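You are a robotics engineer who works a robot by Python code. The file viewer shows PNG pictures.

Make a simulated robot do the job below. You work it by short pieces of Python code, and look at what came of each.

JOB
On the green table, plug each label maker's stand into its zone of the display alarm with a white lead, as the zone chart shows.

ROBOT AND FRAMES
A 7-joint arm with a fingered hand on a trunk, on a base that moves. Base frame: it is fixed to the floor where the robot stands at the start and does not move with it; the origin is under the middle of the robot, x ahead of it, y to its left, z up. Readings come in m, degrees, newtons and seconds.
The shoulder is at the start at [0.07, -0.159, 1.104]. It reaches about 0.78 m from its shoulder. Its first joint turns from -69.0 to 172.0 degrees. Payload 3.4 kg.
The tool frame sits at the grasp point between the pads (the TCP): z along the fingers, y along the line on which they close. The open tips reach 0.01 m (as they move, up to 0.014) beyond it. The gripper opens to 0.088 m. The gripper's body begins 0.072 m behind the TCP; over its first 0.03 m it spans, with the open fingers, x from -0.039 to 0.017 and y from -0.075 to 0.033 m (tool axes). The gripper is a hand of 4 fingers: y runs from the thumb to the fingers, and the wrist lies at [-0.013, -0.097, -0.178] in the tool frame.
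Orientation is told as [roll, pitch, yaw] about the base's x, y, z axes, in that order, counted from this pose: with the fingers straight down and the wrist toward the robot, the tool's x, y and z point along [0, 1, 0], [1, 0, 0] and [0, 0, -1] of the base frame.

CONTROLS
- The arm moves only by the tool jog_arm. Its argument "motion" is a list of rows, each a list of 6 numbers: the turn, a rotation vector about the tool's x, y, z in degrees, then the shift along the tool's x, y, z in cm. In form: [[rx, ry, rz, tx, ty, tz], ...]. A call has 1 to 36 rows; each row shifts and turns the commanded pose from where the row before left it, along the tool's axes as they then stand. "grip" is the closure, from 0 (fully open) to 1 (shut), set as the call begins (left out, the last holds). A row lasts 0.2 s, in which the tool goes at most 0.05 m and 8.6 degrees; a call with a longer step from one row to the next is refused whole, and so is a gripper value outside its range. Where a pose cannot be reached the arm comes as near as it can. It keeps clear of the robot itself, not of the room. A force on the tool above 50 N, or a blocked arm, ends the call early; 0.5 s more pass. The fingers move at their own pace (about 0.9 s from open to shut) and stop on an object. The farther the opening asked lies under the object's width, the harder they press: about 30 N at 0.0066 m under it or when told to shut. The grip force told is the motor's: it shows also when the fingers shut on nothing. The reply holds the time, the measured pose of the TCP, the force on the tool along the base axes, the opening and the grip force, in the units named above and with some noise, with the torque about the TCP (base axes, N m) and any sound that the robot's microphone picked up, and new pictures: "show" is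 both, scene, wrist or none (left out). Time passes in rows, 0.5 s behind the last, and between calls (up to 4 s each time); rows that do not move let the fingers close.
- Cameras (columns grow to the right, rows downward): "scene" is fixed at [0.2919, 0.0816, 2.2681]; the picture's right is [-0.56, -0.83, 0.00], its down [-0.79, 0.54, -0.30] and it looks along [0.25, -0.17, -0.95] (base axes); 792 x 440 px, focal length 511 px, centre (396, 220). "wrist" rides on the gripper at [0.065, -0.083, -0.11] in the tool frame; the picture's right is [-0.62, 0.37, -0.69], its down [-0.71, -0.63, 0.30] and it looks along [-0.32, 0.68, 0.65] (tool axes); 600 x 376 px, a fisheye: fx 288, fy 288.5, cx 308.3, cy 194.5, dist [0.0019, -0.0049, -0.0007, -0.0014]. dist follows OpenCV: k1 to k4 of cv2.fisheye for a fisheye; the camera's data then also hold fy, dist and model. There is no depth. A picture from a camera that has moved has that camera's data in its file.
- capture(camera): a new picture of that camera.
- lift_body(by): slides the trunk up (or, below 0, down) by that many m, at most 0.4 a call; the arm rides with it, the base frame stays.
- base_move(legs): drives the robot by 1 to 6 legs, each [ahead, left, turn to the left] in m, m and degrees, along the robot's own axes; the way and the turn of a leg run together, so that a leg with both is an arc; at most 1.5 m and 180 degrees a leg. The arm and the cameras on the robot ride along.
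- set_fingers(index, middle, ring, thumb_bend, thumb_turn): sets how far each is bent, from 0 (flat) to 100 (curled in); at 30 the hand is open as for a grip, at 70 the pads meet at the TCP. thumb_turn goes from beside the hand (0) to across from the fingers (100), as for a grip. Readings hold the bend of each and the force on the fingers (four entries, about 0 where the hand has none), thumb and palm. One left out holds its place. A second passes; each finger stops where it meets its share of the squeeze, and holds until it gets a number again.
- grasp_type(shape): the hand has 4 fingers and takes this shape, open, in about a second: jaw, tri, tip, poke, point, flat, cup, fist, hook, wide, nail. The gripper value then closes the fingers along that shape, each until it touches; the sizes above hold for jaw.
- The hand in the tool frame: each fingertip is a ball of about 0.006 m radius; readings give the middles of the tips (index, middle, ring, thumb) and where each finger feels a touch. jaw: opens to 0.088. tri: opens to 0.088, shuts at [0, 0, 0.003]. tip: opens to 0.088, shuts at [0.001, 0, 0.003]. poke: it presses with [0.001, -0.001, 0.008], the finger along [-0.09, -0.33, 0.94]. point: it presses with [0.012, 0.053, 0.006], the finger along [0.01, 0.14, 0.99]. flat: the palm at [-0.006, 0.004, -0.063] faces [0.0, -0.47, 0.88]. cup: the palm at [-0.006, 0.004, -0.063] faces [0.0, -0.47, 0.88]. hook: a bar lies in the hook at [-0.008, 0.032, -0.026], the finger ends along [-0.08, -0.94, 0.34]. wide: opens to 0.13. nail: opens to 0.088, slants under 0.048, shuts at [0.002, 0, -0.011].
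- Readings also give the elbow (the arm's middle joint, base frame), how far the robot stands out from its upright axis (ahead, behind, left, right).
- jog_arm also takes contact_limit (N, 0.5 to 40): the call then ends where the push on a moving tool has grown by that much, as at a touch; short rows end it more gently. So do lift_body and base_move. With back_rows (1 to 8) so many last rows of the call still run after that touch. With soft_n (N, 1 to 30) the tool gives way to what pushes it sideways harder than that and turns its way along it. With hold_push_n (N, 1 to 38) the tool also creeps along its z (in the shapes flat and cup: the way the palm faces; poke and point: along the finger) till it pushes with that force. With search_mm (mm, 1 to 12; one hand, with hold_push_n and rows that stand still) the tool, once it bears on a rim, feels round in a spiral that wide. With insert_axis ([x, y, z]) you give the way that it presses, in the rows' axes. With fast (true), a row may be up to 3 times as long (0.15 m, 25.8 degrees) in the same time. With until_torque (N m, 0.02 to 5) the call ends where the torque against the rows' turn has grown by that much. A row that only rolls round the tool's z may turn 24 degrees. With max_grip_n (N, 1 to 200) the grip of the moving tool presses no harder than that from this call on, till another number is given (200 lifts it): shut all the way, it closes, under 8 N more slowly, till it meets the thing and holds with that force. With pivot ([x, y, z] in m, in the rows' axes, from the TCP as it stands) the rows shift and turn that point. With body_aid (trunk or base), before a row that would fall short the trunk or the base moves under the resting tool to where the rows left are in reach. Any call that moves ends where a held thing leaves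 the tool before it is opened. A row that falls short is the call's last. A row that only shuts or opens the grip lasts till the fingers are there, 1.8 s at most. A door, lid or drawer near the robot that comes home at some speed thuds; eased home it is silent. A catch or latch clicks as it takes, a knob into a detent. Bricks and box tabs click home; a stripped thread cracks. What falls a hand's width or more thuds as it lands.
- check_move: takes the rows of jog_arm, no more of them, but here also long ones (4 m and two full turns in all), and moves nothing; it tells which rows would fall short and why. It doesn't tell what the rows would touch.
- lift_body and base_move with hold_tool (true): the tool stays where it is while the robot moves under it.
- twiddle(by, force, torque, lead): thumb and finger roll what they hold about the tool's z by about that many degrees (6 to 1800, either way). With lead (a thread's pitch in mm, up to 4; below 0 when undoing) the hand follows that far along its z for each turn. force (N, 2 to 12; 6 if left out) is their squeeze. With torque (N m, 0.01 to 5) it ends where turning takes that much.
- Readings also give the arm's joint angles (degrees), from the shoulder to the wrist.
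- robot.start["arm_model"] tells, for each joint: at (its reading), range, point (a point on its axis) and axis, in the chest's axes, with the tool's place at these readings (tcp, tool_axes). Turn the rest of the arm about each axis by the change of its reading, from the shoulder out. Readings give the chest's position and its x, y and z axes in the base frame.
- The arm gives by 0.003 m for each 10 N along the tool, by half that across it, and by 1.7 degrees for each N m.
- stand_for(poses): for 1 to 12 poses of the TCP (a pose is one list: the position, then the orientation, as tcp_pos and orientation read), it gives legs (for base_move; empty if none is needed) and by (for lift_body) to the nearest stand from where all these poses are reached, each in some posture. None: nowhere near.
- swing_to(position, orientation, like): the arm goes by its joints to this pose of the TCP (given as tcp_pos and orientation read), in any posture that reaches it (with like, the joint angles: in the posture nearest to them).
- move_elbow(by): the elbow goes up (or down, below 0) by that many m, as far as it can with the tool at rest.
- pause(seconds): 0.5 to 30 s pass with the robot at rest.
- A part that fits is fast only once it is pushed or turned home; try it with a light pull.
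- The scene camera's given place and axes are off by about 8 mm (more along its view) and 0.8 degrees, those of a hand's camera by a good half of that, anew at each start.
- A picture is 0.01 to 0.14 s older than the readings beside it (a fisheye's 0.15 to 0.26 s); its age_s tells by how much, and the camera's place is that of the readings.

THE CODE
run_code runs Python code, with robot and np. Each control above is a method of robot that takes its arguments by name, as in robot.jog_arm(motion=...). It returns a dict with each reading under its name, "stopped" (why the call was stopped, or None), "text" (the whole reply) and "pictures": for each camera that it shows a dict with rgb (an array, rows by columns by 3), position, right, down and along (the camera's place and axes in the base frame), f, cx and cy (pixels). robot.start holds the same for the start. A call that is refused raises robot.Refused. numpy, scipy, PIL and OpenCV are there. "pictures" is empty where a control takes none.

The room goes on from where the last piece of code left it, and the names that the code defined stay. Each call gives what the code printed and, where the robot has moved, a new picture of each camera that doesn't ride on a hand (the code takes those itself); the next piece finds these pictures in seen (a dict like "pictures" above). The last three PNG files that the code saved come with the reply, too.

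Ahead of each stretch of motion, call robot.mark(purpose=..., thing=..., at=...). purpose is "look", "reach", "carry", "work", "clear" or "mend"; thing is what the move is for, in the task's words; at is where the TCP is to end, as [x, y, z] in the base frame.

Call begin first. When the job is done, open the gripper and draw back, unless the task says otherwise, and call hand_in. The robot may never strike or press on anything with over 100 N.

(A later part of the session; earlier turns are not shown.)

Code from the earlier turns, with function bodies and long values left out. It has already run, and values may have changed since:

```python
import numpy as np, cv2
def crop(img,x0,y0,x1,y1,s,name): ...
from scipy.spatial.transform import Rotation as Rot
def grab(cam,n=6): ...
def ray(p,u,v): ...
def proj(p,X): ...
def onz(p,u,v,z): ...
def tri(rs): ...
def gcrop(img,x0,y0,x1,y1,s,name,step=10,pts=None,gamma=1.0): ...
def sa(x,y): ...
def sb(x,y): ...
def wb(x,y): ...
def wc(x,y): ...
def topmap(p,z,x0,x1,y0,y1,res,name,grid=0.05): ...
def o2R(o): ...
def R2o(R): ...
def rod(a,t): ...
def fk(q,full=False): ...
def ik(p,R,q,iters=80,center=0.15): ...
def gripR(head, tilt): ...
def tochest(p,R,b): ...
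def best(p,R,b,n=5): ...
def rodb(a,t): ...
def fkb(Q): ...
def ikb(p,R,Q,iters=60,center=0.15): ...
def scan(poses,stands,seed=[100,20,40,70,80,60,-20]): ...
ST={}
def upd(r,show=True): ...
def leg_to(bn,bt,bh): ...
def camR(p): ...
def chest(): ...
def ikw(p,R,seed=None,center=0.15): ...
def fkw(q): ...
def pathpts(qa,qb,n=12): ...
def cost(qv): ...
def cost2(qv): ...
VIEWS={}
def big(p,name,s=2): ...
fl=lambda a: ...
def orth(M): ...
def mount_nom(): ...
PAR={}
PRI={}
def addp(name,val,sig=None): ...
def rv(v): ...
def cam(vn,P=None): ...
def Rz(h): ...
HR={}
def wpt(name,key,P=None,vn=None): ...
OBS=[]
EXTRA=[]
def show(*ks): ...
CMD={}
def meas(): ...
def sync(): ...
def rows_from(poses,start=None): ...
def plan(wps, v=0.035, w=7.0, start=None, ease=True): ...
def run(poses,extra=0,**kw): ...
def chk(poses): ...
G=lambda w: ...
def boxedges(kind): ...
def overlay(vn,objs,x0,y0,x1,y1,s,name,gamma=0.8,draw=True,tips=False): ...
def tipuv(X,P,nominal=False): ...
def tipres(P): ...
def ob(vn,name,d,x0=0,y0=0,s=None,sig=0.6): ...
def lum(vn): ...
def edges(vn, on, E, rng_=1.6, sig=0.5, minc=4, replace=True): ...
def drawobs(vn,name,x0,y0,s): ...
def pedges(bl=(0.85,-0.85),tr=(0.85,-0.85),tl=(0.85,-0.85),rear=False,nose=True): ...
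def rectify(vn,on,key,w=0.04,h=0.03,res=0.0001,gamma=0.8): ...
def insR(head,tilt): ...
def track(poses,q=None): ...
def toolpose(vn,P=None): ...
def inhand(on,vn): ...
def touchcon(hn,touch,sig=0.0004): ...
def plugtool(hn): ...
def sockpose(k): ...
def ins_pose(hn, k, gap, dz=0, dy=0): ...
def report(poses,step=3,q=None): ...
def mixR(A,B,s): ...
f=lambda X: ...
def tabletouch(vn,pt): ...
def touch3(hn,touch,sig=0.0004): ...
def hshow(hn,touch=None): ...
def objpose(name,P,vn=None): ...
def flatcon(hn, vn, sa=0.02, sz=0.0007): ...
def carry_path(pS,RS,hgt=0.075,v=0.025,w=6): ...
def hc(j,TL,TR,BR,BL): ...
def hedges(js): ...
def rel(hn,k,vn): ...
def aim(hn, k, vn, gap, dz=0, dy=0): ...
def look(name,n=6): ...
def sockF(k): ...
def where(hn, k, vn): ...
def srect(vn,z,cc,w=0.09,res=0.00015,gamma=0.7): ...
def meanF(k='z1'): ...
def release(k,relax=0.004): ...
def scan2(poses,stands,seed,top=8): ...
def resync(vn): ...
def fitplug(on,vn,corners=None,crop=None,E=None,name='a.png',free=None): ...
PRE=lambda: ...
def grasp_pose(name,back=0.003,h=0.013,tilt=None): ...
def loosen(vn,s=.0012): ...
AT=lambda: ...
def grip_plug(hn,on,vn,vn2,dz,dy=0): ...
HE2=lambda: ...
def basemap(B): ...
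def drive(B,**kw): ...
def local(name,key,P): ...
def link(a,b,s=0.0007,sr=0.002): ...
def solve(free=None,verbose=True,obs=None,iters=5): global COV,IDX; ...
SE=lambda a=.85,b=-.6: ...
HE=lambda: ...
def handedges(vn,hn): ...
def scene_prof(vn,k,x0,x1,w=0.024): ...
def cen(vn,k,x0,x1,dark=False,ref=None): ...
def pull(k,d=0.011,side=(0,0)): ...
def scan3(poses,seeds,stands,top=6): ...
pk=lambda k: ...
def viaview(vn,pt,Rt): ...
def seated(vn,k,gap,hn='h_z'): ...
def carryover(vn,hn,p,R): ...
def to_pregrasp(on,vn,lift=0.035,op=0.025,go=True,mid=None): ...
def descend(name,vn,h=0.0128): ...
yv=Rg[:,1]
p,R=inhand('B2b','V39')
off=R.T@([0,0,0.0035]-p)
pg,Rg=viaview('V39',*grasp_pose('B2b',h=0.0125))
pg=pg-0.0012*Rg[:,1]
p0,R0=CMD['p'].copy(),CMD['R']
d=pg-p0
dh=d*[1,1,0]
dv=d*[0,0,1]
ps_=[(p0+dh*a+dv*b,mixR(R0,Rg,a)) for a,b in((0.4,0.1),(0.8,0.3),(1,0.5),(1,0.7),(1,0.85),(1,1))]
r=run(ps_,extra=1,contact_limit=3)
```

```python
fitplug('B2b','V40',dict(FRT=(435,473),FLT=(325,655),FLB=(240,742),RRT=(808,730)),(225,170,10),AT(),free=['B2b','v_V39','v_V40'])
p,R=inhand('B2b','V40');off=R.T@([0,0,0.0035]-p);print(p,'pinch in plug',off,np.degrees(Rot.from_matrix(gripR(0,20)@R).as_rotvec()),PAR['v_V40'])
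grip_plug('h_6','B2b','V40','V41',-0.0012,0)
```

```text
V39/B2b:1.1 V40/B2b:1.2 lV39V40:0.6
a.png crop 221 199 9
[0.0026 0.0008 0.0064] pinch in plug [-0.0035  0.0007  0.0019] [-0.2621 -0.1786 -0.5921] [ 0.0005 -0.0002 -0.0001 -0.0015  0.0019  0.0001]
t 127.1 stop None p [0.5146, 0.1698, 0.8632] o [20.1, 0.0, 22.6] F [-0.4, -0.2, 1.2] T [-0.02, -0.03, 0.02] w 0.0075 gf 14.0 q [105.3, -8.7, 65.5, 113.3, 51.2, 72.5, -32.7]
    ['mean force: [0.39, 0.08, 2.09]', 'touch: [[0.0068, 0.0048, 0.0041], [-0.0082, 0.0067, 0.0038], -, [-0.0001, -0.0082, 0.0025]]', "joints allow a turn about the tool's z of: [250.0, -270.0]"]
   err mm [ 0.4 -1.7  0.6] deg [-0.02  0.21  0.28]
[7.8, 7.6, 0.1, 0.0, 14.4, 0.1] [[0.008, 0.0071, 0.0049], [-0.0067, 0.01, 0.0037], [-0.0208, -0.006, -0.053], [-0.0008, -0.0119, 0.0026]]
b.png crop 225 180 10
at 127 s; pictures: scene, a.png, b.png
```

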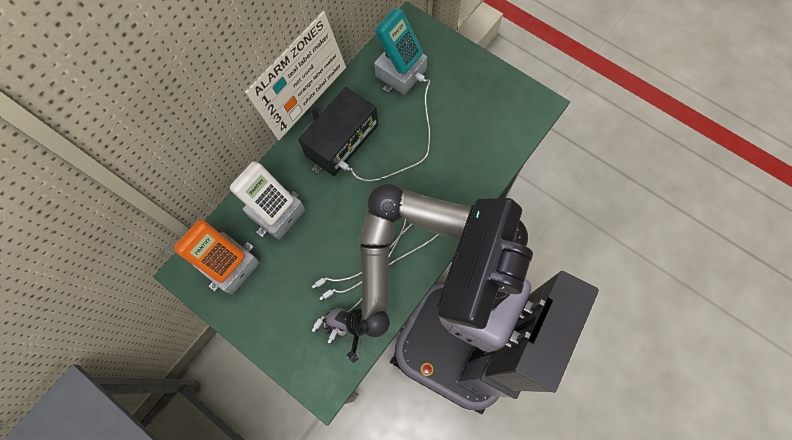

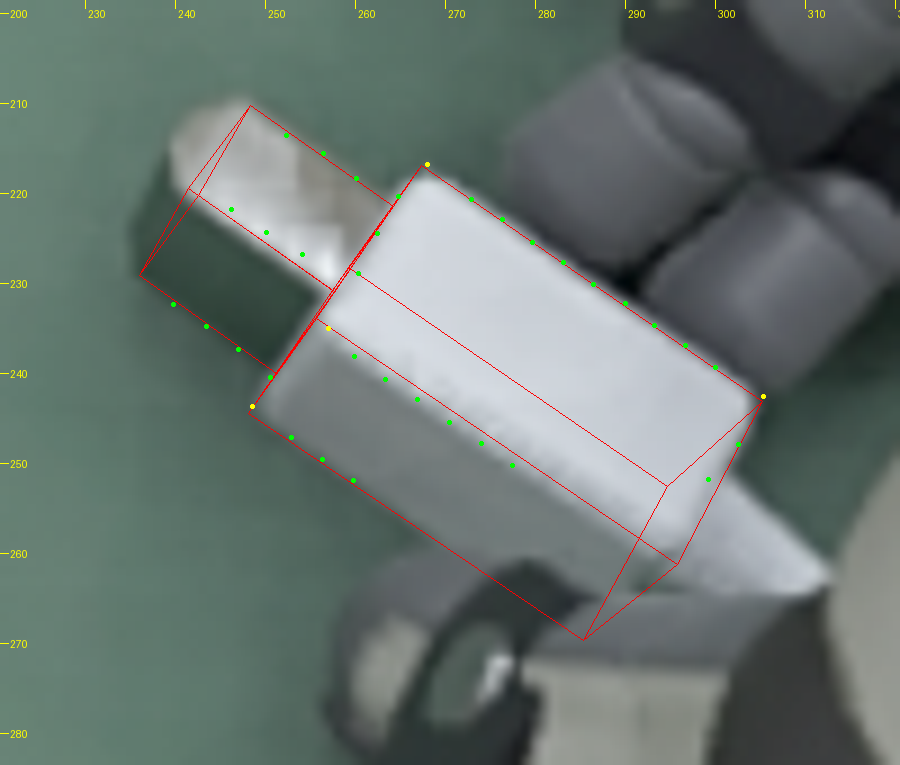

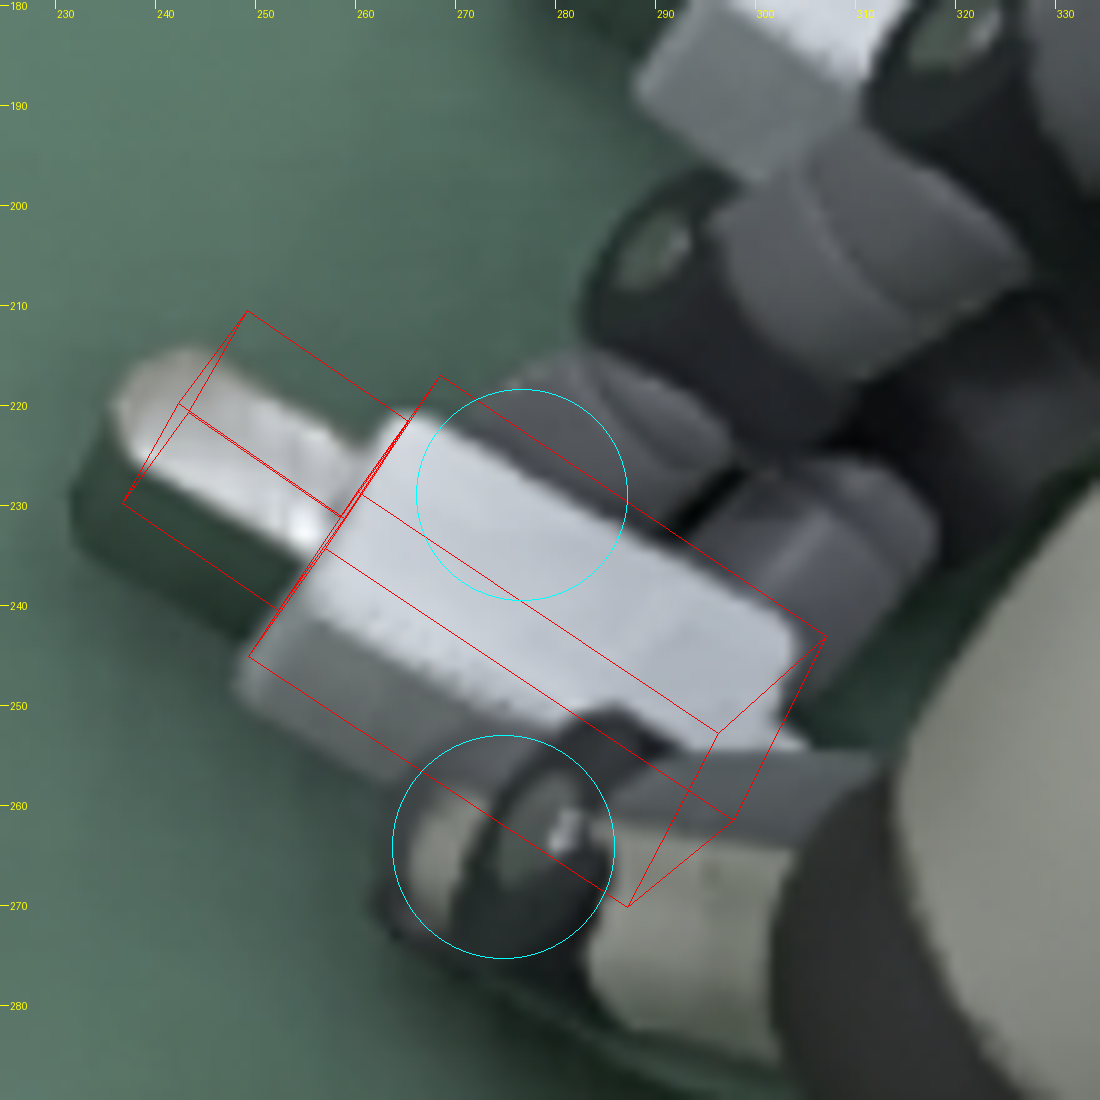

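```python
import inspect
touch3('h_6',ST['touch']); loosen('V41'); flatcon('h_6','V41',sz=0.001)
fitplug('h_6','V41',dict(FRT=(400,397),FLT=(305,605),FLB=(228,690),RRT=(805,630)),(225,180,10),HE2(),free=['h_6']); hshow('h_6')
big(VIEWS['V41'],'c.png')
```

```text
V41/h_6:0.7 th_6:0.2 fh_6:1.2
a.png crop 221 201 9
h_6 pos [ 0.0031 -0.0016  0.0049] rot (roll,pitch,yaw) [-2.3 -0.4  6.3] contacts in plug [array([ 2.5, -6.8,  1.8]), array([-11.9,  -6.9,  -3. ]), array([-3.1,  6.9,  1.5])]
at 127 s; pictures: a.png, c.png
```

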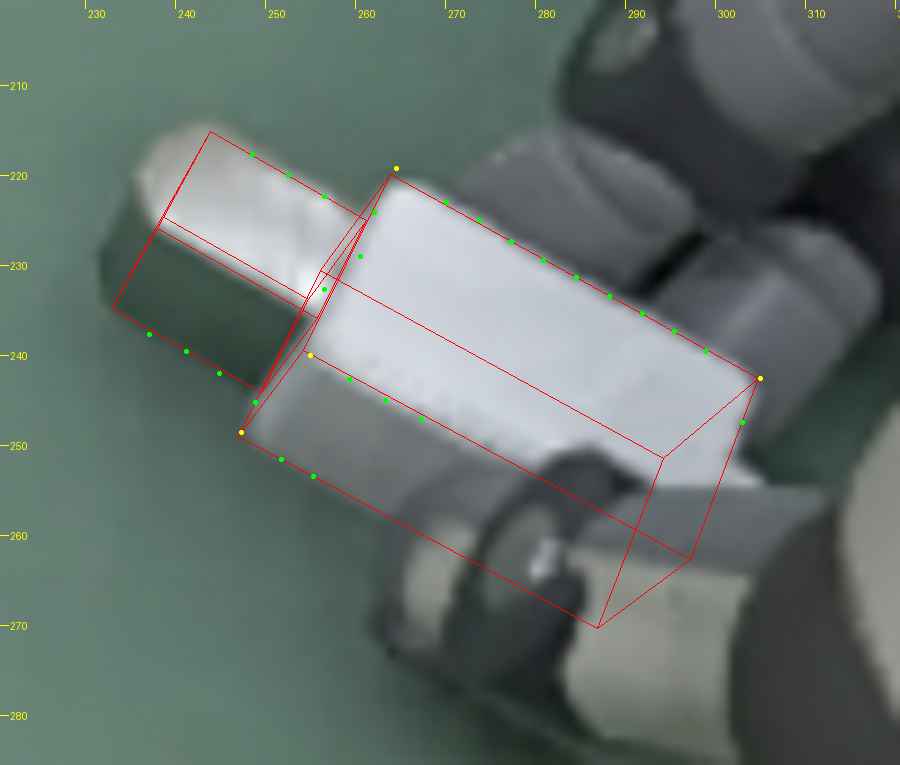

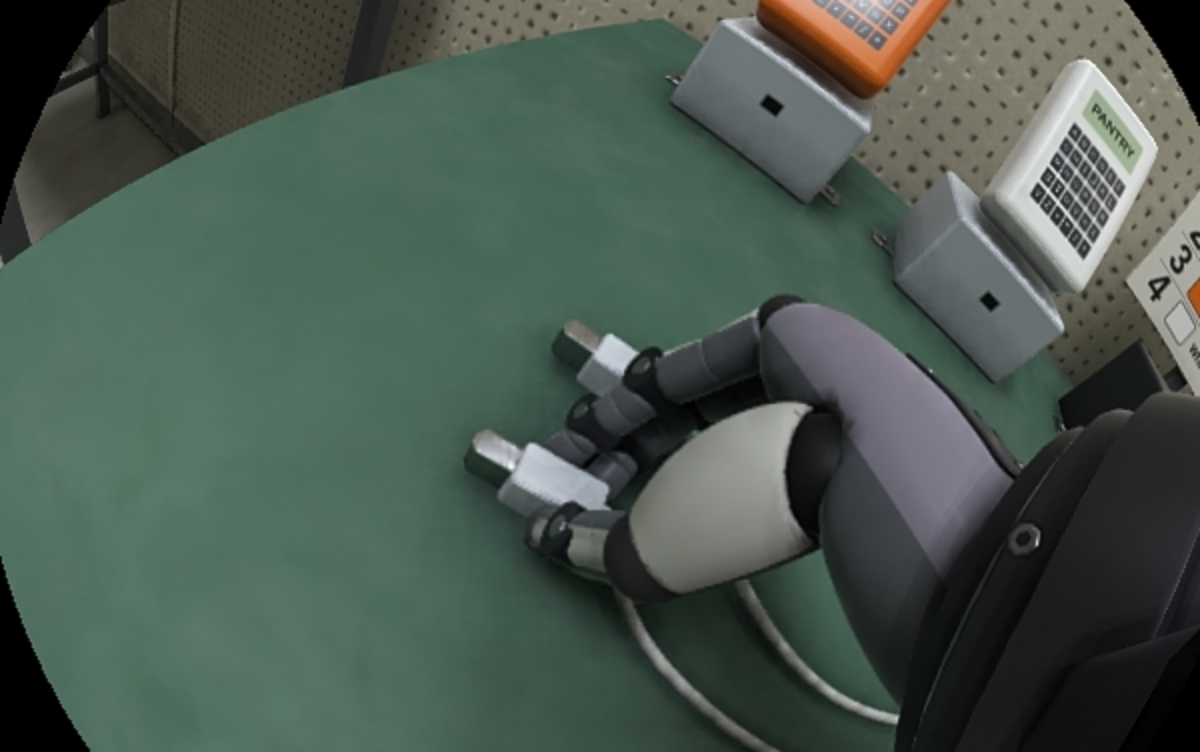

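```python
VIEWS['S14']=grab('scene',4)
big(VIEWS['S14'],'a.png')
topmap(cam('S14'),0.853,0.35,1.15,-0.6,0.45,0.001,'b.png')
pS,RS=ins_pose('h_6','z3',0.05,0.02)
print(pS,RS)
ps_=carry_path(pS,RS);report(ps_,3);chk(ps_)
```

```text
[ 0.8724 -0.2323  0.9098] [[ 0.9929 -0.1167  0.0225]
 [-0.0223  0.0026  0.9997]
 [-0.1168 -0.9932 -0.    ]]
0 [0.5145 0.1715 0.8725] n0.542 t0.001 hand zmin 0.064 nmax 0.579 [105.  -8.  67. 114.  52.  74. -34.] 0.0 elb [ 0.65 -0.1   1.17]
3 [0.5293 0.1597 0.915 ] n0.553 t-0.015 hand zmin 0.101 nmax 0.593 [107.   2.  73. 119.  57.  73. -32.] 0.0 elb [ 0.67 -0.14  1.18]
6 [0.5745 0.1072 0.9413] n0.579 t-0.079 hand zmin 0.117 nmax 0.627 [108.  23.  74. 130.  61.  66. -27.] 0.0 elb [ 0.71 -0.24  1.19]
9 [0.6283 0.0432 0.9536] n0.610 t-0.156 hand zmin 0.117 nmax 0.659 [108.  47.  72. 136.  68.  57. -30.] 0.0 elb [ 0.7  -0.35  1.17]
12 [ 0.6758 -0.0109  0.9533] n0.638 t-0.223 hand zmin 0.102 nmax 0.682 [107.  66.  70. 136.  79.  49. -40.] 0.0 elb [ 0.67 -0.44  1.14]
15 [ 0.7254 -0.0668  0.9498] n0.668 t-0.291 hand zmin 0.085 nmax 0.701 [105.  80.  69. 129.  98.  46. -55.] 0.0 elb [ 0.63 -0.49  1.12]
18 [ 0.7754 -0.123   0.944 ] n0.698 t-0.360 hand zmin 0.069 nmax 0.734 [103.  88.  68. 118. 118.  48. -68.] 0.0 elb [ 0.6  -0.51  1.11]
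21 [ 0.8237 -0.1774  0.934 ] n0.726 t-0.427 hand zmin 0.053 nmax 0.763 [101.  90.  67. 104. 134.  54. -76.] 0.0 elb [ 0.59 -0.52  1.11]
24 [ 0.8669 -0.2261  0.9127] n0.752 t-0.487 hand zmin 0.027 nmax 0.785 [ 96.  87.  65.  88. 148.  60. -84.] 0.0 elb [ 0.61 -0.51  1.1 ]
25 [ 0.8724 -0.2323  0.9098] n0.755 t-0.494 hand zmin 0.024 nmax 0.788 [ 95.  86.  66.  85. 150.  61. -85.] 0.0 elb [ 0.61 -0.51  1.1 ]
26 every row is in reach
fingertips at the last pose, as now bent (base frame): [[0.881, -0.228, 0.899], [0.865, -0.228, 0.899], [0.852, -0.284, 0.917], [0.874, -0.23, 0.92]]
at 127 s; pictures: scene, a.png, b.png
```

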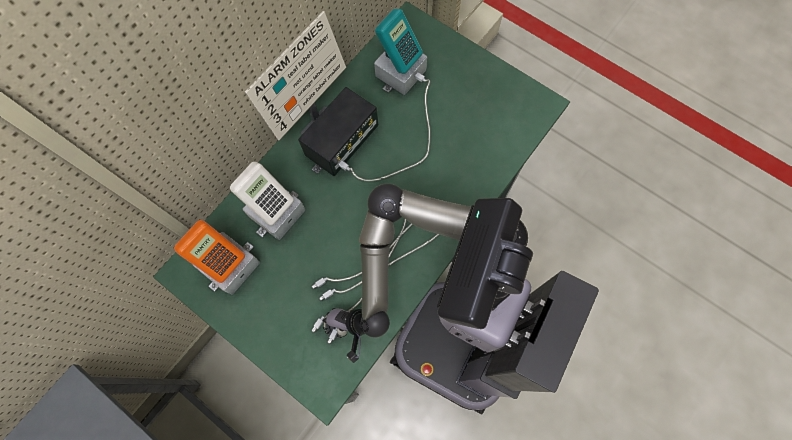

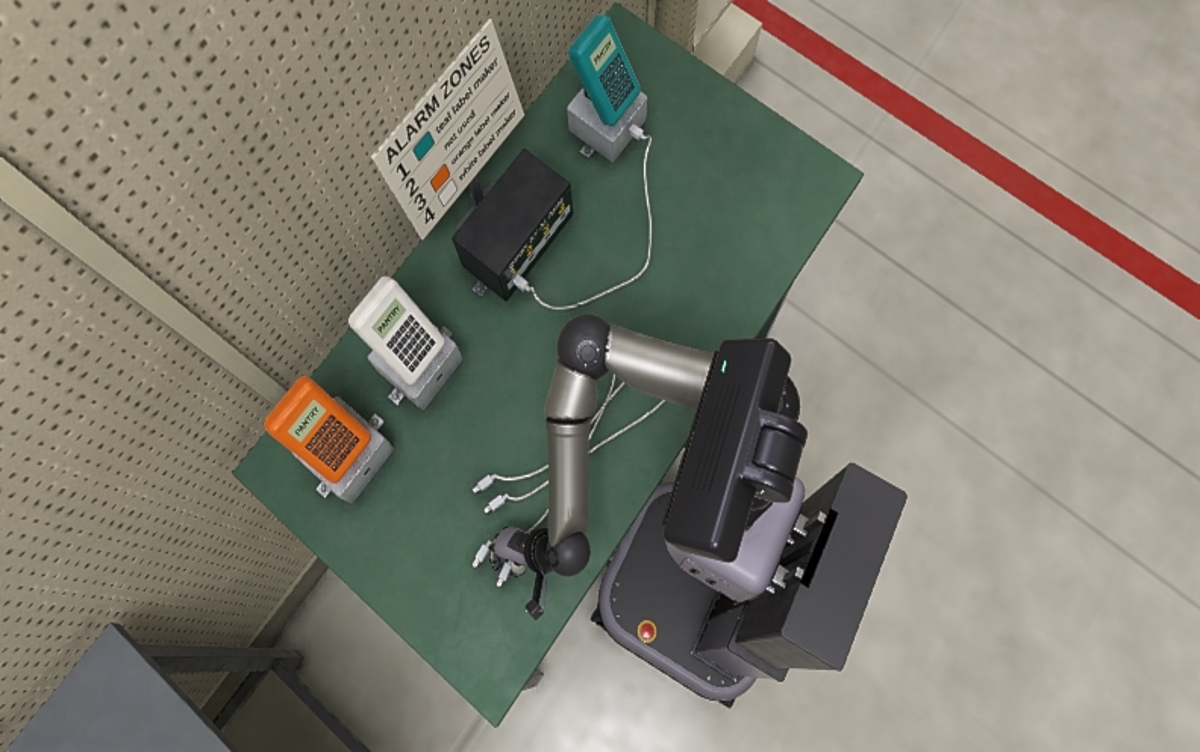

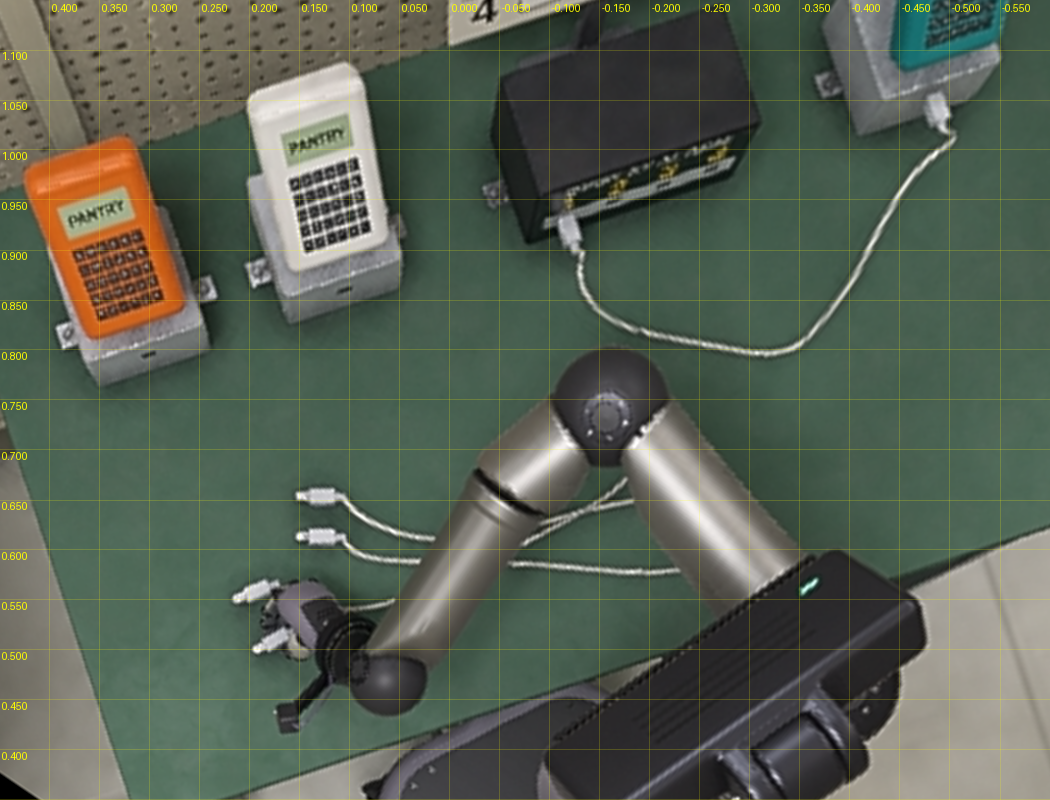

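```python
print([k for k in VIEWS if k[0]=='S'])
topmap(cam('S12'),0.853,0.35,1.15,-0.6,0.45,0.001,'a.png')
k0=[k for k in VIEWS if k[0]=='S'][0]
topmap(cam(k0),0.853,0.35,1.15,-0.6,0.45,0.001,'b.png')
```

```text
['S0', 'S1', 'S2', 'S3', 'S4', 'S5', 'S6', 'S7', 'S8', 'S9', 'S10', 'S11', 'S12', 'S13', 'S14']
at 127 s; pictures: a.png, b.png
```

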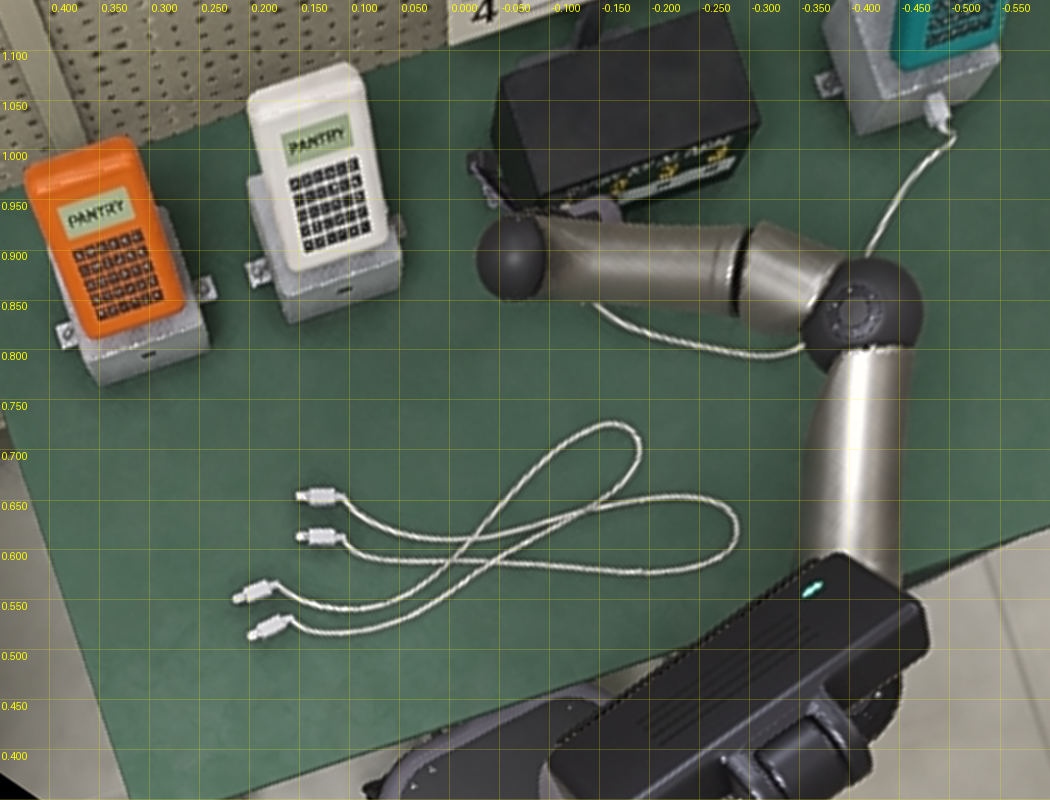

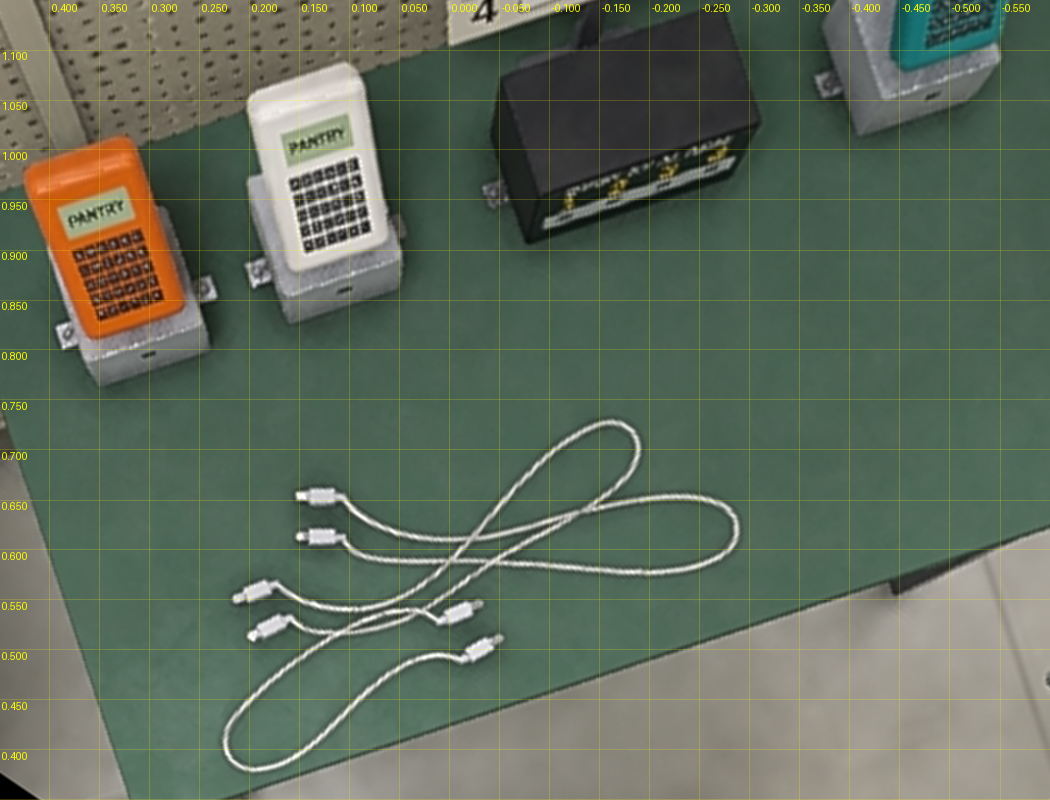

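```python
robot.mark(purpose='carry',thing='plug of the second white lead to zone 3 of the alarm',at=fl(ins_pose('h_6','z3',-0.013)[0]))
r=run(ps_,extra=2);print(r['finger forces'],r['touch'],r['elbow'])
look('V42');resync('V42')
print({k:PAR[k] for k in PAR if k.startswith('v_V3') or k.startswith('v_V2')})
big(VIEWS['V42'],'a.png')
```

```text
t 133.6 stop None p [0.8734, -0.2313, 0.9082] o [-92.6, 83.2, 176.1] F [0.2, -0.2, -0.2] T [-0.02, 0.0, 0.03] w 0.0067 gf 13.3 q [96.9, 85.4, 63.5, 85.7, 150.5, 60.0, -84.6]
    ['mean force: [0.11, 0.18, -0.15]', 'touch: [[0.0067, 0.0051, 0.0042], [-0.0074, 0.0061, 0.002], -, [-0.0001, -0.0082, 0.0024]]', "joints allow a turn about the tool's z of: [70.0, -50.0]"]
   err mm [ 1.   1.  -1.6] deg [ 0.31  0.08 -0.03]
[8.0, 5.4, 0.0, 0.0, 13.4, 0.0] [[0.0067, 0.0051, 0.0042], [-0.0074, 0.0061, 0.002], None, [-0.0001, -0.0082, 0.0024]] [0.6076, -0.5087, 1.1037]
{'v_V3': array([ 0.0014,  0.0012, -0.0004,  0.0034, -0.003 ,  0.0028]), 'v_V2': array([ 0.    , -0.0001, -0.    , -0.0006,  0.0001,  0.0001]), 'v_V20': array([-0.001 ,  0.0002,  0.0001, -0.0001,  0.0021, -0.001 ]), 'v_V21': array([0., 0., 0., 0., 0., 0.]), 'v_V22': array([-0.001 ,  0.0005, -0.005 ,  0.0002, -0.0009,  0.0014]), 'v_V23': array([-0.0013, -0.0012, -0.0055, -0.0002,  0.0006,  0.0009]), 'v_V24': array([-0.0019, -0.0015, -0.0052, -0.0001,  0.0016,  0.0009]), 'v_V25': array([-0.001 , -0.0016, -0.0054, -0.0003,  0.0024, -0.0005]), 'v_V26': array([0., 0., 0., 0., 0., 0.]), 'v_V27': array([0., 0., 0., 0., 0., 0.]), 'v_V28': array([0., 0., 0., 0., 0., 0.]), 'v_V29': array([0., 0., 0., 0., 0., 0.]), 'v_V30': array([ 0.0005, -0.0037, -0.006 , -0.0004, -0.0034, -0.0008]), 'v_V31': array([ 0.0005, -0.0037, -0.006 , -0.0004, -0.0034, -0.0008]), 'v_V32': array([ 0.0005, -0.0037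, -0.006 , -0.0004, -0.0034, -0.0008]), 'v_V33': array([0., 0., 0., 0., 0., 0.]), 'v_V34': array([0., 0., 0., 0., 0., 0.]), 'v_V35': array([0., 0., 0., 0., 0., 0.]), 'v_V36': array([ 0.0005,  0.    , -0.0011, -0.001 ,  0.0013, -0.    ]), 'v_V37': array([-0.0005, -0.    , -0.0014, -0.001 ,  0.0014, -0.    ]), 'v_V38': array([-0.0005, -0.    , -0.0014, -0.001 ,  0.0014, -0.    ]), 'v_V39': array([-0.0006,  0.    , -0.0012, -0.0015,  0.0023, -0.0001])}
at 134 s; pictures: scene, a.png
```

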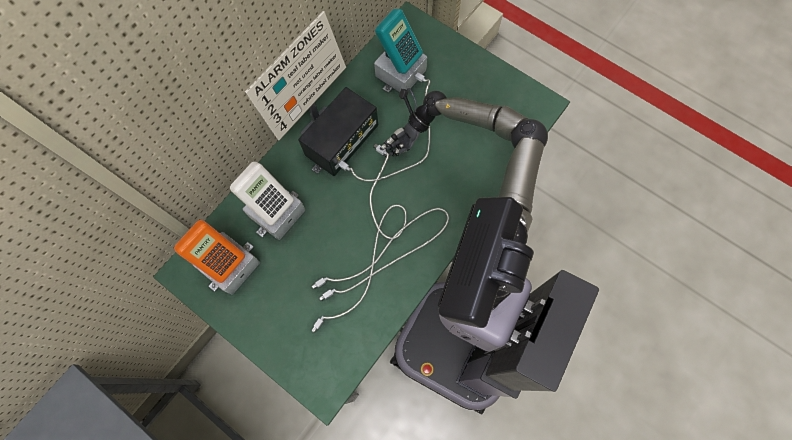

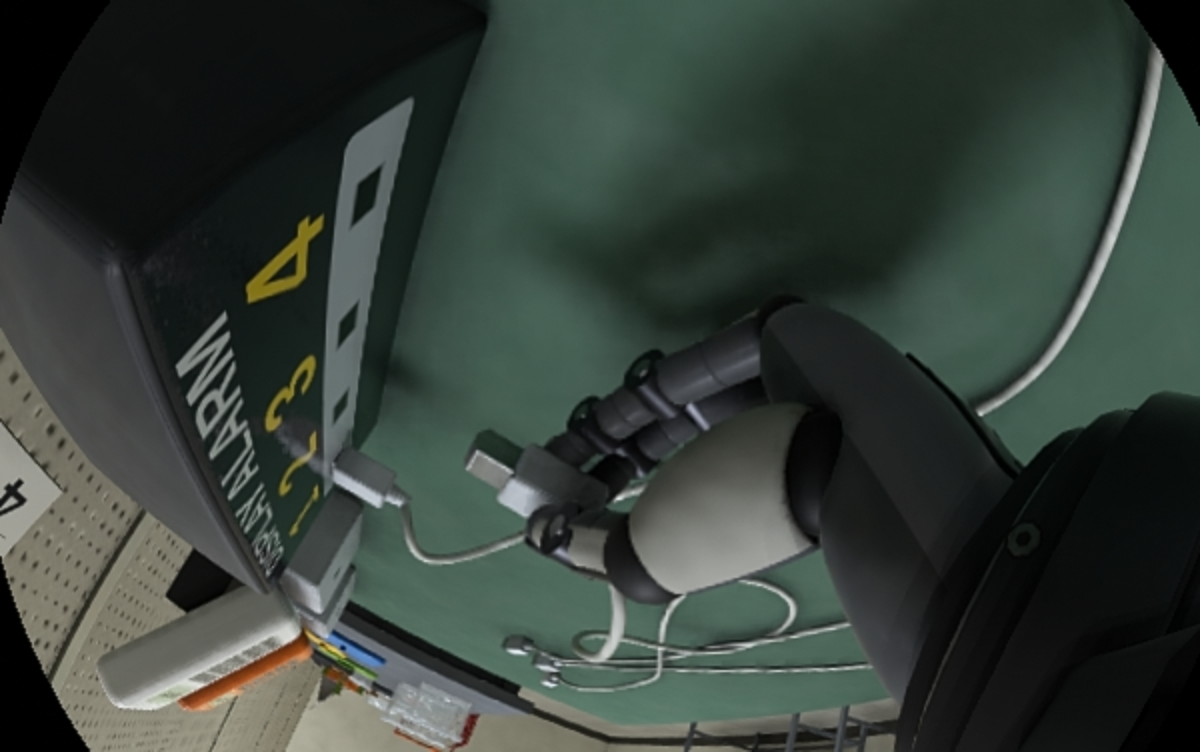

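```python
addp('v_V42',PAR['v_V23'].copy(),[.005]*3+[.003]*3);loosen('V42',.005)
overlay('V42',['al','h_6'],150,60,270,260,5,'a.png',gamma=0.6)
overlay('V42',['al'],155,70,215,220,7,'b.png',gamma=0.6,draw=False)
print([ (o['k'],o['uv'].round(1)) for o in OBS if o['v']=='V22' and 'n' not in o])
print(sorted(set((o['v'],o['o']) for o in OBS)))
print([e[0] for e in EXTRA])
```

```text
a.png crop 150 60 5
b.png crop 155 70 7
[(('h', 0, 1, 1), array([174.5,  77.1])), (('h', 0, -1, 1), array([178.8,  60.6])), (('h', 0, -1, -1), array([188.4,  56.2])), (('h', 0, 1, -1), array([183.9,  72.4])), (('e', 1, 1), array([199.2, 105.9])), ('z4', array([157., 225.])), ('z3', array([156.2, 241.2])), ('z2', array([155.5, 255.2])), (('p', 0, -1, 1), array([152. , 220.5])), (('p', 0, -1, -1), array([164.2, 209.5]))]
[('S0', 'A1'), ('S0', 'A2'), ('S0', 'B1'), ('S0', 'C1'), ('S0', 'C2'), ('S0', 'al'), ('S0', 'orange'), ('S0', 'teal'), ('S0', 'white'), ('V10', 'C1c'), ('V11', 'C1c'), ('V12', 'h_2'), ('V13', 'al'), ('V13', 'h_3'), ('V14', 'al'), ('V14', 'h_3'), ('V19', 'C2b'), ('V2', 'A1'), ('V2', 'A2'), ('V2', 'B1'), ('V2', 'C1'), ('V2', 'C2'), ('V20', 'C2b'), ('V21', 'h_4'), ('V22', 'al'), ('V22', 'teal'), ('V23', 'h_5'), ('V23', 'teal'), ('V24', 'h_5'), ('V24', 'teal'), ('V25', 'h_5'), ('V25', 'teal'), ('V3', 'C1'), ('V3', 'C2'), ('V30', 'al'), ('V31', 'h_z'), ('V36', 'B2'), ('V37', 'B2'), ('V39', 'B2b'), ('V4', 'C1'), ('V4', 'C2'), ('V40', 'B2b'), ('V41', 'h_6'), ('V5', 'C1'), ('V5', 'C2'), ('V7', 'C1b'), ('V7', 'C2'), ('V8', 'C2'), ('V8', 'h_1'), ('W0', 'C1'), ('W0', 'C2'), ('W0', 'al'), ('W0', 'teal'), ('W1', 'al'), ('W1', 'teal'), ('W1', 'white')]
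['tips', 'th_1', 'ttV5', 'ttV11', 'th_2', 'fh_2', 'th_3', 'th_4', 'fh_4', 'th_5', 'lV22V23', 'lV23V24', 'lV24V25', 'lV36V37', 'lV39V40', 'th_6', 'fh_6']
at 134 s; pictures: a.png, b.png
```

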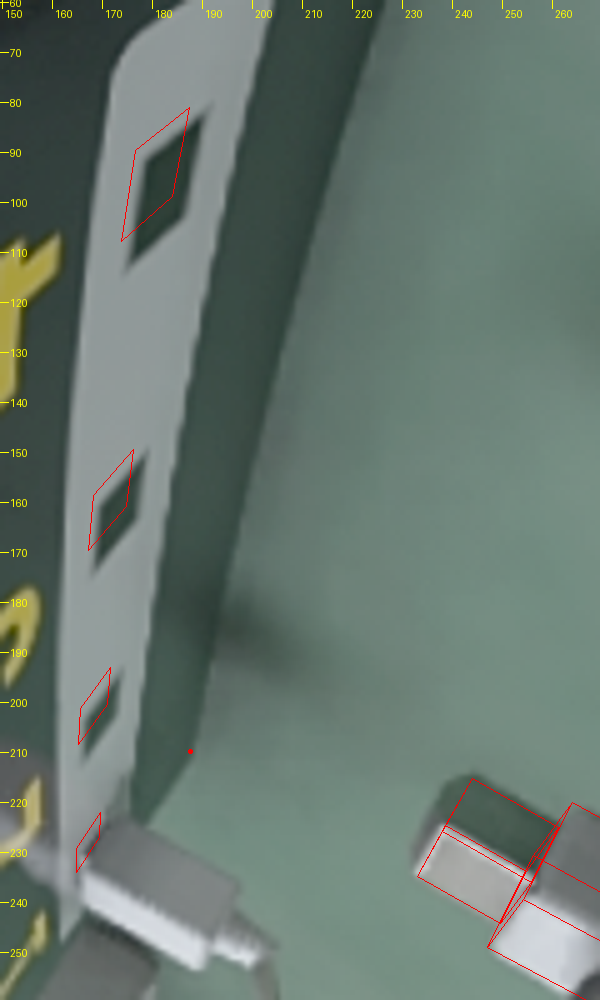

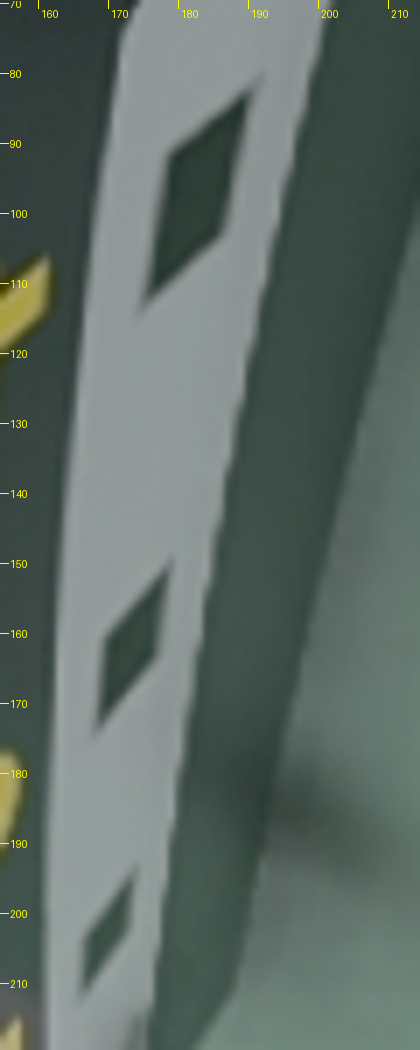

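```python
ob('V42','al',{**hc(4,(139,312),(167,156),(257,77),(223,233)),**hc(3,(95,735),(104,640),(173,556),(157,655)),**hc(2,(80,996),(83,936),(137,870),(130,928))},155,70,7,0.8)
solve(['v_V42'],verbose=False)
print([ (o['k']) for o in OBS if o['v']=='V13' and 'n' in o and o['k'][0]=='p'])
AE=lambda js,a=-.8,b=.6:hedges(js)+[(('p',0,a,1),('p',0,b,1),0),(('p',0,a,-1),('p',0,b,-1),0)]
for it in range(3):
    edges('V42','al',AE([2,3,4]));solve(['v_V42'],verbose=it==2)
HR['h_7']=HR['h_6'].copy();addp('h_7',PAR['h_6'].copy(),[.001]*3+[.04]*3);touch3('h_7',[[0.0067,0.0049,0.0042],[-0.0078,0.0064,0.003],None,[-0.0001,-0.0082,0.0024]])
for it in range(3):
    handedges('V42','h_7');solve(['h_7'],verbose=it==2)
hshow('h_7');print(PAR['v_V42']);rel('h_7','z3','V42')
overlay('V42',['al'],155,70,215,220,7,'a.png',gamma=0.6);drawobs('V42','a.png',155,70,7)
overlay('V42',['h_7'],221,201,321,286,9,'b.png',gamma=0.6);drawobs('V42','b.png',221,201,9)
```

```text
[('p', np.float64(0.0), np.float64(0.8865384615384616), np.float64(1.0)), ('p', np.float64(0.0), np.float64(0.8596153846153847), np.float64(1.0)), ('p', np.float64(0.0), np.float64(0.8326923076923077), np.float64(1.0)), ('p', np.float64(0.0), np.float64(0.8057692307692308), np.float64(1.0)), ('p', np.float64(0.0), np.float64(0.7788461538461537), np.float64(1.0)), ('p', np.float64(0.0), np.float64(0.7519230769230769), np.float64(1.0)), ('p', np.float64(0.0), np.float64(0.725), np.float64(1.0)), ('p', np.float64(0.0), np.float64(0.6980769230769232), np.float64(1.0)), ('p', np.float64(0.0), np.float64(0.6711538461538462), np.float64(1.0)), ('p', np.float64(0.0), np.float64(0.6442307692307693), np.float64(1.0)), ('p', np.float64(0.0), np.float64(0.6173076923076924), np.float64(1.0)), ('p', np.float64(0.0), np.float64(0.5903846153846154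), np.float64(1.0)), ('p', np.float64(0.0), np.float64(0.5634615384615385), np.float64(1.0)), ('p', np.float64(0.0), np.float64(0.5365384615384615), np.float64(1.0)), ('p', np.float64(0.0), np.float64(0.5096153846153846), np.float64(1.0)), ('p', np.float64(0.0), np.float64(0.48269230769230775), np.float64(1.0)), ('p', np.float64(0.0), np.float64(0.4557692307692307), np.float64(1.0)), ('p', np.float64(0.0), np.float64(0.42884615384615393), np.float64(1.0)), ('p', np.float64(0.0), np.float64(0.40192307692307694), np.float64(1.0)), ('p', np.float64(0.0), np.float64(0.375), np.float64(1.0)), ('p', np.float64(0.0), np.float64(0.34807692307692306), np.float64(1.0)), ('p', np.float64(0.0), np.float64(0.3211538461538461), np.float64(1.0)), ('p', np.float64(0.0), np.float64(0.2942307692307693), np.float64(1.0)), ('p', np.float64(0.0), np.float64(0.26730769230769236), np.float64(1.0)), ('p', np.float64(0.0), np.float64(0.24038461538461542), np.float64(1.0)), ('p', np.float64(0.0), np.float64(0.21346153846153848), np.float64(1.0)), ('p', np.float64(0.0), np.float64(0.18653846153846151), np.float64(1.0)), ('p', np.float64(0.0), np.float64(0.15961538461538455), np.float64(1.0)), ('p', np.float64(0.0), np.float64(0.13269230769230778), np.float64(1.0)), ('p', np.float64(0.0), np.float64(0.10576923076923081), np.float64(1.0)), ('p', np.float64(0.0), np.float64(0.07884615384615384), np.float64(1.0)), ('p', np.float64(0.0), np.float64(0.05192307692307692), np.float64(1.0)), ('p', np.float64(0.0), np.float64(0.024999999999999967), np.float64(1.0)), ('p', np.float64(0.0), np.float64(-0.0019230769230768607), np.float64(1.0)), ('p', np.float64(0.0), np.float64(-0.028846153846153813), np.float64(1.0)), ('p', np.float64(0.0), np.float64(-0.05576923076923074), np.float64(1.0)), ('p', np.float64(0.0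), np.float64(-0.0826923076923077), np.float64(1.0)), ('p', np.float64(0.0), np.float64(-0.10961538461538461), np.float64(1.0)), ('p', np.float64(0.0), np.float64(-0.13653846153846158), np.float64(1.0)), ('p', np.float64(0.0), np.float64(0.8858108108108108), np.float64(-1.0)), ('p', np.float64(0.0), np.float64(0.8574324324324324), np.float64(-1.0)), ('p', np.float64(0.0), np.float64(0.8290540540540542), np.float64(-1.0)), ('p', np.float64(0.0), np.float64(0.8006756756756757), np.float64(-1.0)), ('p', np.float64(0.0), np.float64(0.7722972972972973), np.float64(-1.0)), ('p', np.float64(0.0), np.float64(0.7439189189189188), np.float64(-1.0)), ('p', np.float64(0.0), np.float64(0.7155405405405406), np.float64(-1.0)), ('p', np.float64(0.0), np.float64(0.6871621621621622), np.float64(-1.0)), ('p', np.float64(0.0), np.float64(0.6587837837837838), np.float64(-1.0)), ('p', np.float64(0.0), np.float64(0.6304054054054054), np.float64(-1.0)), ('p', np.float64(0.0), np.float64(0.6020270270270272), np.float64(-1.0)), ('p', np.float64(0.0), np.float64(0.5736486486486487), np.float64(-1.0)), ('p', np.float64(0.0), np.float64(0.5452702702702703), np.float64(-1.0)), ('p', np.float64(0.0), np.float64(0.5168918918918919), np.float64(-1.0)), ('p', np.float64(0.0), np.float64(0.4885135135135136), np.float64(-1.0)), ('p', np.float64(0.0), np.float64(0.46013513513513526), np.float64(-1.0)), ('p', np.float64(0.0), np.float64(0.4317567567567568), np.float64(-1.0)), ('p', np.float64(0.0), np.float64(0.40337837837837837), np.float64(-1.0)), ('p', np.float64(0.0), np.float64(0.375), np.float64(-1.0)), ('p', np.float64(0.0), np.float64(0.3466216216216217), np.float64(-1.0)), ('p', np.float64(0.0), np.float64(0.31824324324324327), np.float64(-1.0)), ('p', np.float64(0.0), np.float64(0.2898648648648649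), np.float64(-1.0)), ('p', np.float64(0.0), np.float64(0.2614864864864865), np.float64(-1.0)), ('p', np.float64(0.0), np.float64(0.23310810810810817), np.float64(-1.0)), ('p', np.float64(0.0), np.float64(0.20472972972972975), np.float64(-1.0)), ('p', np.float64(0.0), np.float64(0.17635135135135138), np.float64(-1.0)), ('p', np.float64(0.0), np.float64(0.14797297297297296), np.float64(-1.0)), ('p', np.float64(0.0), np.float64(0.11959459459459466), np.float64(-1.0)), ('p', np.float64(0.0), np.float64(0.09121621621621621), np.float64(-1.0)), ('p', np.float64(0.0), np.float64(0.0628378378378379), np.float64(-1.0)), ('p', np.float64(0.0), np.float64(0.034459459459459454), np.float64(-1.0)), ('p', np.float64(0.0), np.float64(0.00608108108108113), np.float64(-1.0)), ('p', np.float64(0.0), np.float64(-0.022297297297297305), np.float64(-1.0)), ('p', np.float64(0.0), np.float64(-0.050675675675675644), np.float64(-1.0)), ('p', np.float64(0.0), np.float64(-0.07905405405405405), np.float64(-1.0)), ('p', np.float64(0.0), np.float64(-0.1074324324324324), np.float64(-1.0)), ('p', np.float64(0.0), np.float64(-0.1358108108108108), np.float64(-1.0)), ('p', np.float64(0.0), np.float64(1.0), np.float64(0.56)), ('p', np.float64(0.0), np.float64(1.0), np.float64(0.2799999999999999)), ('p', np.float64(0.0), np.float64(1.0), np.float64(0.0)), ('p', np.float64(0.0), np.float64(1.0), np.float64(-0.2799999999999999)), ('p', np.float64(0.0), np.float64(1.0), np.float64(-0.56))]
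V42/al:0.4
V42/h_7:1.0 th_7:0.4
h_7 pos [ 0.0029 -0.0019  0.0049] rot (roll,pitch,yaw) [ 0.5 -2.2  5.9] contacts in plug [array([ 2.6, -7.3,  1.9]), array([-11.5,  -6.9,  -0.4]), array([-3. ,  6.7,  1.4])]
[ 0.0005 -0.0012 -0.0058 -0.0004  0.0004  0.0005]
tip in socket frame mm [-49.18  -0.63  13.62] rot [ 3.   0.4 -1.8]
a.png crop 155 70 7
b.png crop 221 201 9
at 134 s; pictures: a.png, b.png
```

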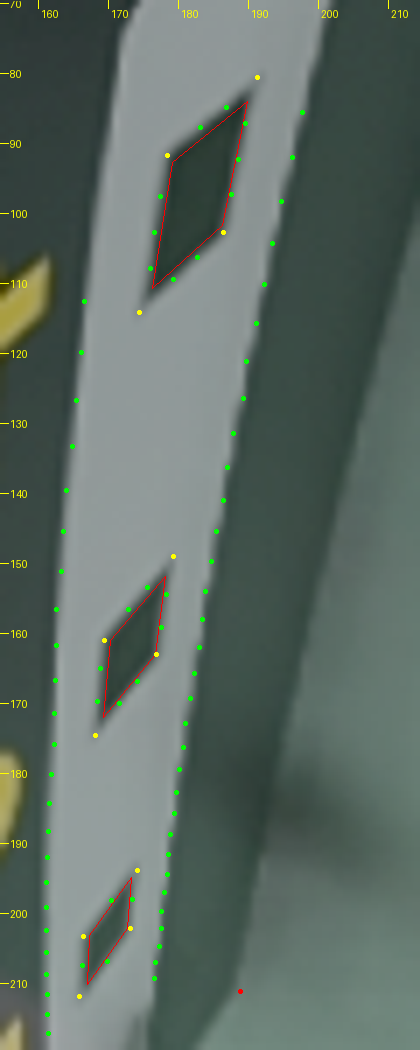

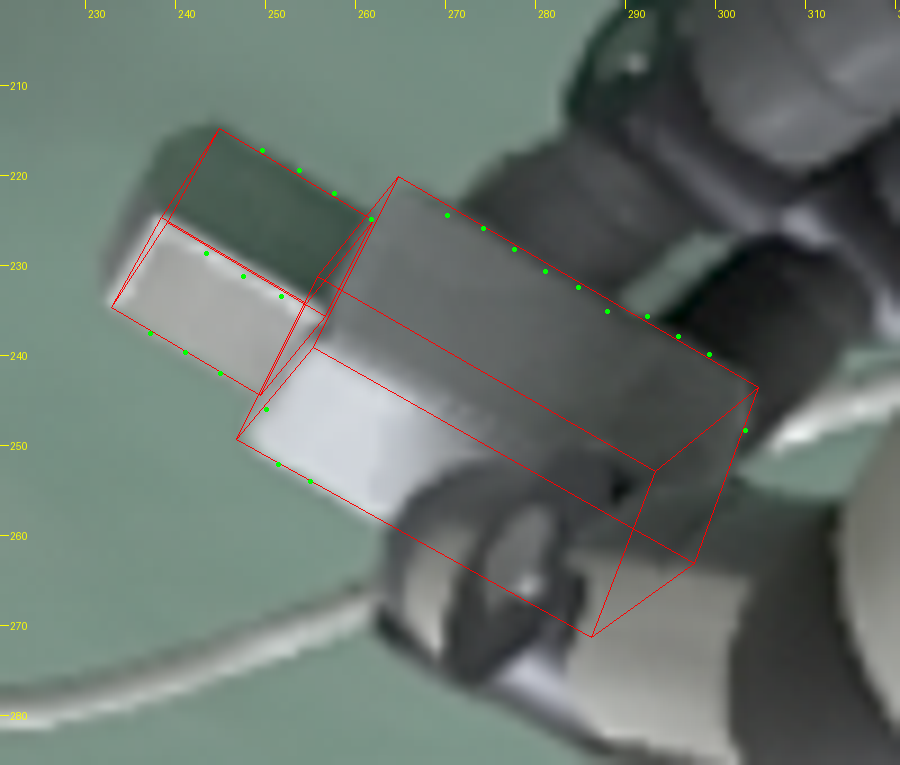

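```python
for it in range(3):
    handedges('V42','h_6');solve(['h_6'],verbose=it==2)
hshow('h_6');rel('h_6','z3','V42')
PAR['h_7']=(PAR['h_7']+PAR['h_6'])/2;PRI['h_7']=(PAR['h_7'].copy(),np.array([.0007]*3+[.02]*3));hshow('h_7');rel('h_7','z3','V42')
pa,Ra=aim('h_7','z3','V42',0.012,0.0,0.0)
pm,Rm=aim('h_7','z3','V42',0.026,0.002,0.0)
ps_=plan([(pm,mixR(CMD['R'],Ra,0.8)),(pa,Ra)],v=0.005,w=2);report(ps_,3);t=chk(ps_+plan([aim('h_7','z3','V42',-0.02)],start=ps_[-1]))
```

```text
V41/h_6:0.8 V42/h_6:1.2 th_6:0.6 fh_6:1.2
h_6 pos [ 0.0032 -0.0019  0.0047] rot (roll,pitch,yaw) [-1.  -0.9  5.9] contacts in plug [array([ 2.4, -7.3,  1.5]), array([-11.7,  -6.8,  -1.1]), array([-3.2,  6.6,  1.2])]
tip in socket frame mm [-48.99  -0.32  13.62] rot [ 1.6  0.4 -0.5]
h_7 pos [ 0.0031 -0.0019  0.0048] rot (roll,pitch,yaw) [-0.3 -1.5  5.9] contacts in plug [array([ 2.5, -7.3,  1.7]), array([-11.6,  -6.8,  -0.7]), array([-3.1,  6.6,  1.3])]
tip in socket frame mm [-49.08  -0.48  13.62] rot [ 2.3  0.4 -1.2]
0 [ 0.8739 -0.2302  0.9081] n0.757 t-0.493 hand zmin 0.022 nmax 0.790 [ 95.  85.  65.  85. 151.  60. -85.] 0.0 elb [ 0.61 -0.51  1.1 ]
3 [ 0.8839 -0.227   0.9015] n0.768 t-0.493 hand zmin 0.016 nmax 0.801 [ 89.  82.  70.  82. 151.  61. -86.] 0.0 elb [ 0.62 -0.5   1.1 ]
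6 [ 0.8953 -0.2233  0.8972] n0.780 t-0.493 hand zmin 0.012 nmax 0.814 [ 83.  80.  77.  78. 149.  62. -86.] 0.0 elb [ 0.63 -0.49  1.09]
9 [ 0.9066 -0.2196  0.8954] n0.792 t-0.493 hand zmin 0.011 nmax 0.826 [ 77.  77.  85.  74. 148.  63. -85.] 0.0 elb [ 0.64 -0.48  1.09]
10 [ 0.9081 -0.2191  0.8953] n0.793 t-0.493 hand zmin 0.011 nmax 0.828 [ 75.  77.  87.  74. 147.  64. -85.] 0.0 elb [ 0.64 -0.48  1.09]
12 every row is in reach
fingertips at the last pose, as now bent (base frame): [[0.945, -0.206, 0.886], [0.93, -0.207, 0.885], [0.918, -0.265, 0.902], [0.939, -0.208, 0.906]]
at 134 s; pictures: scene
```

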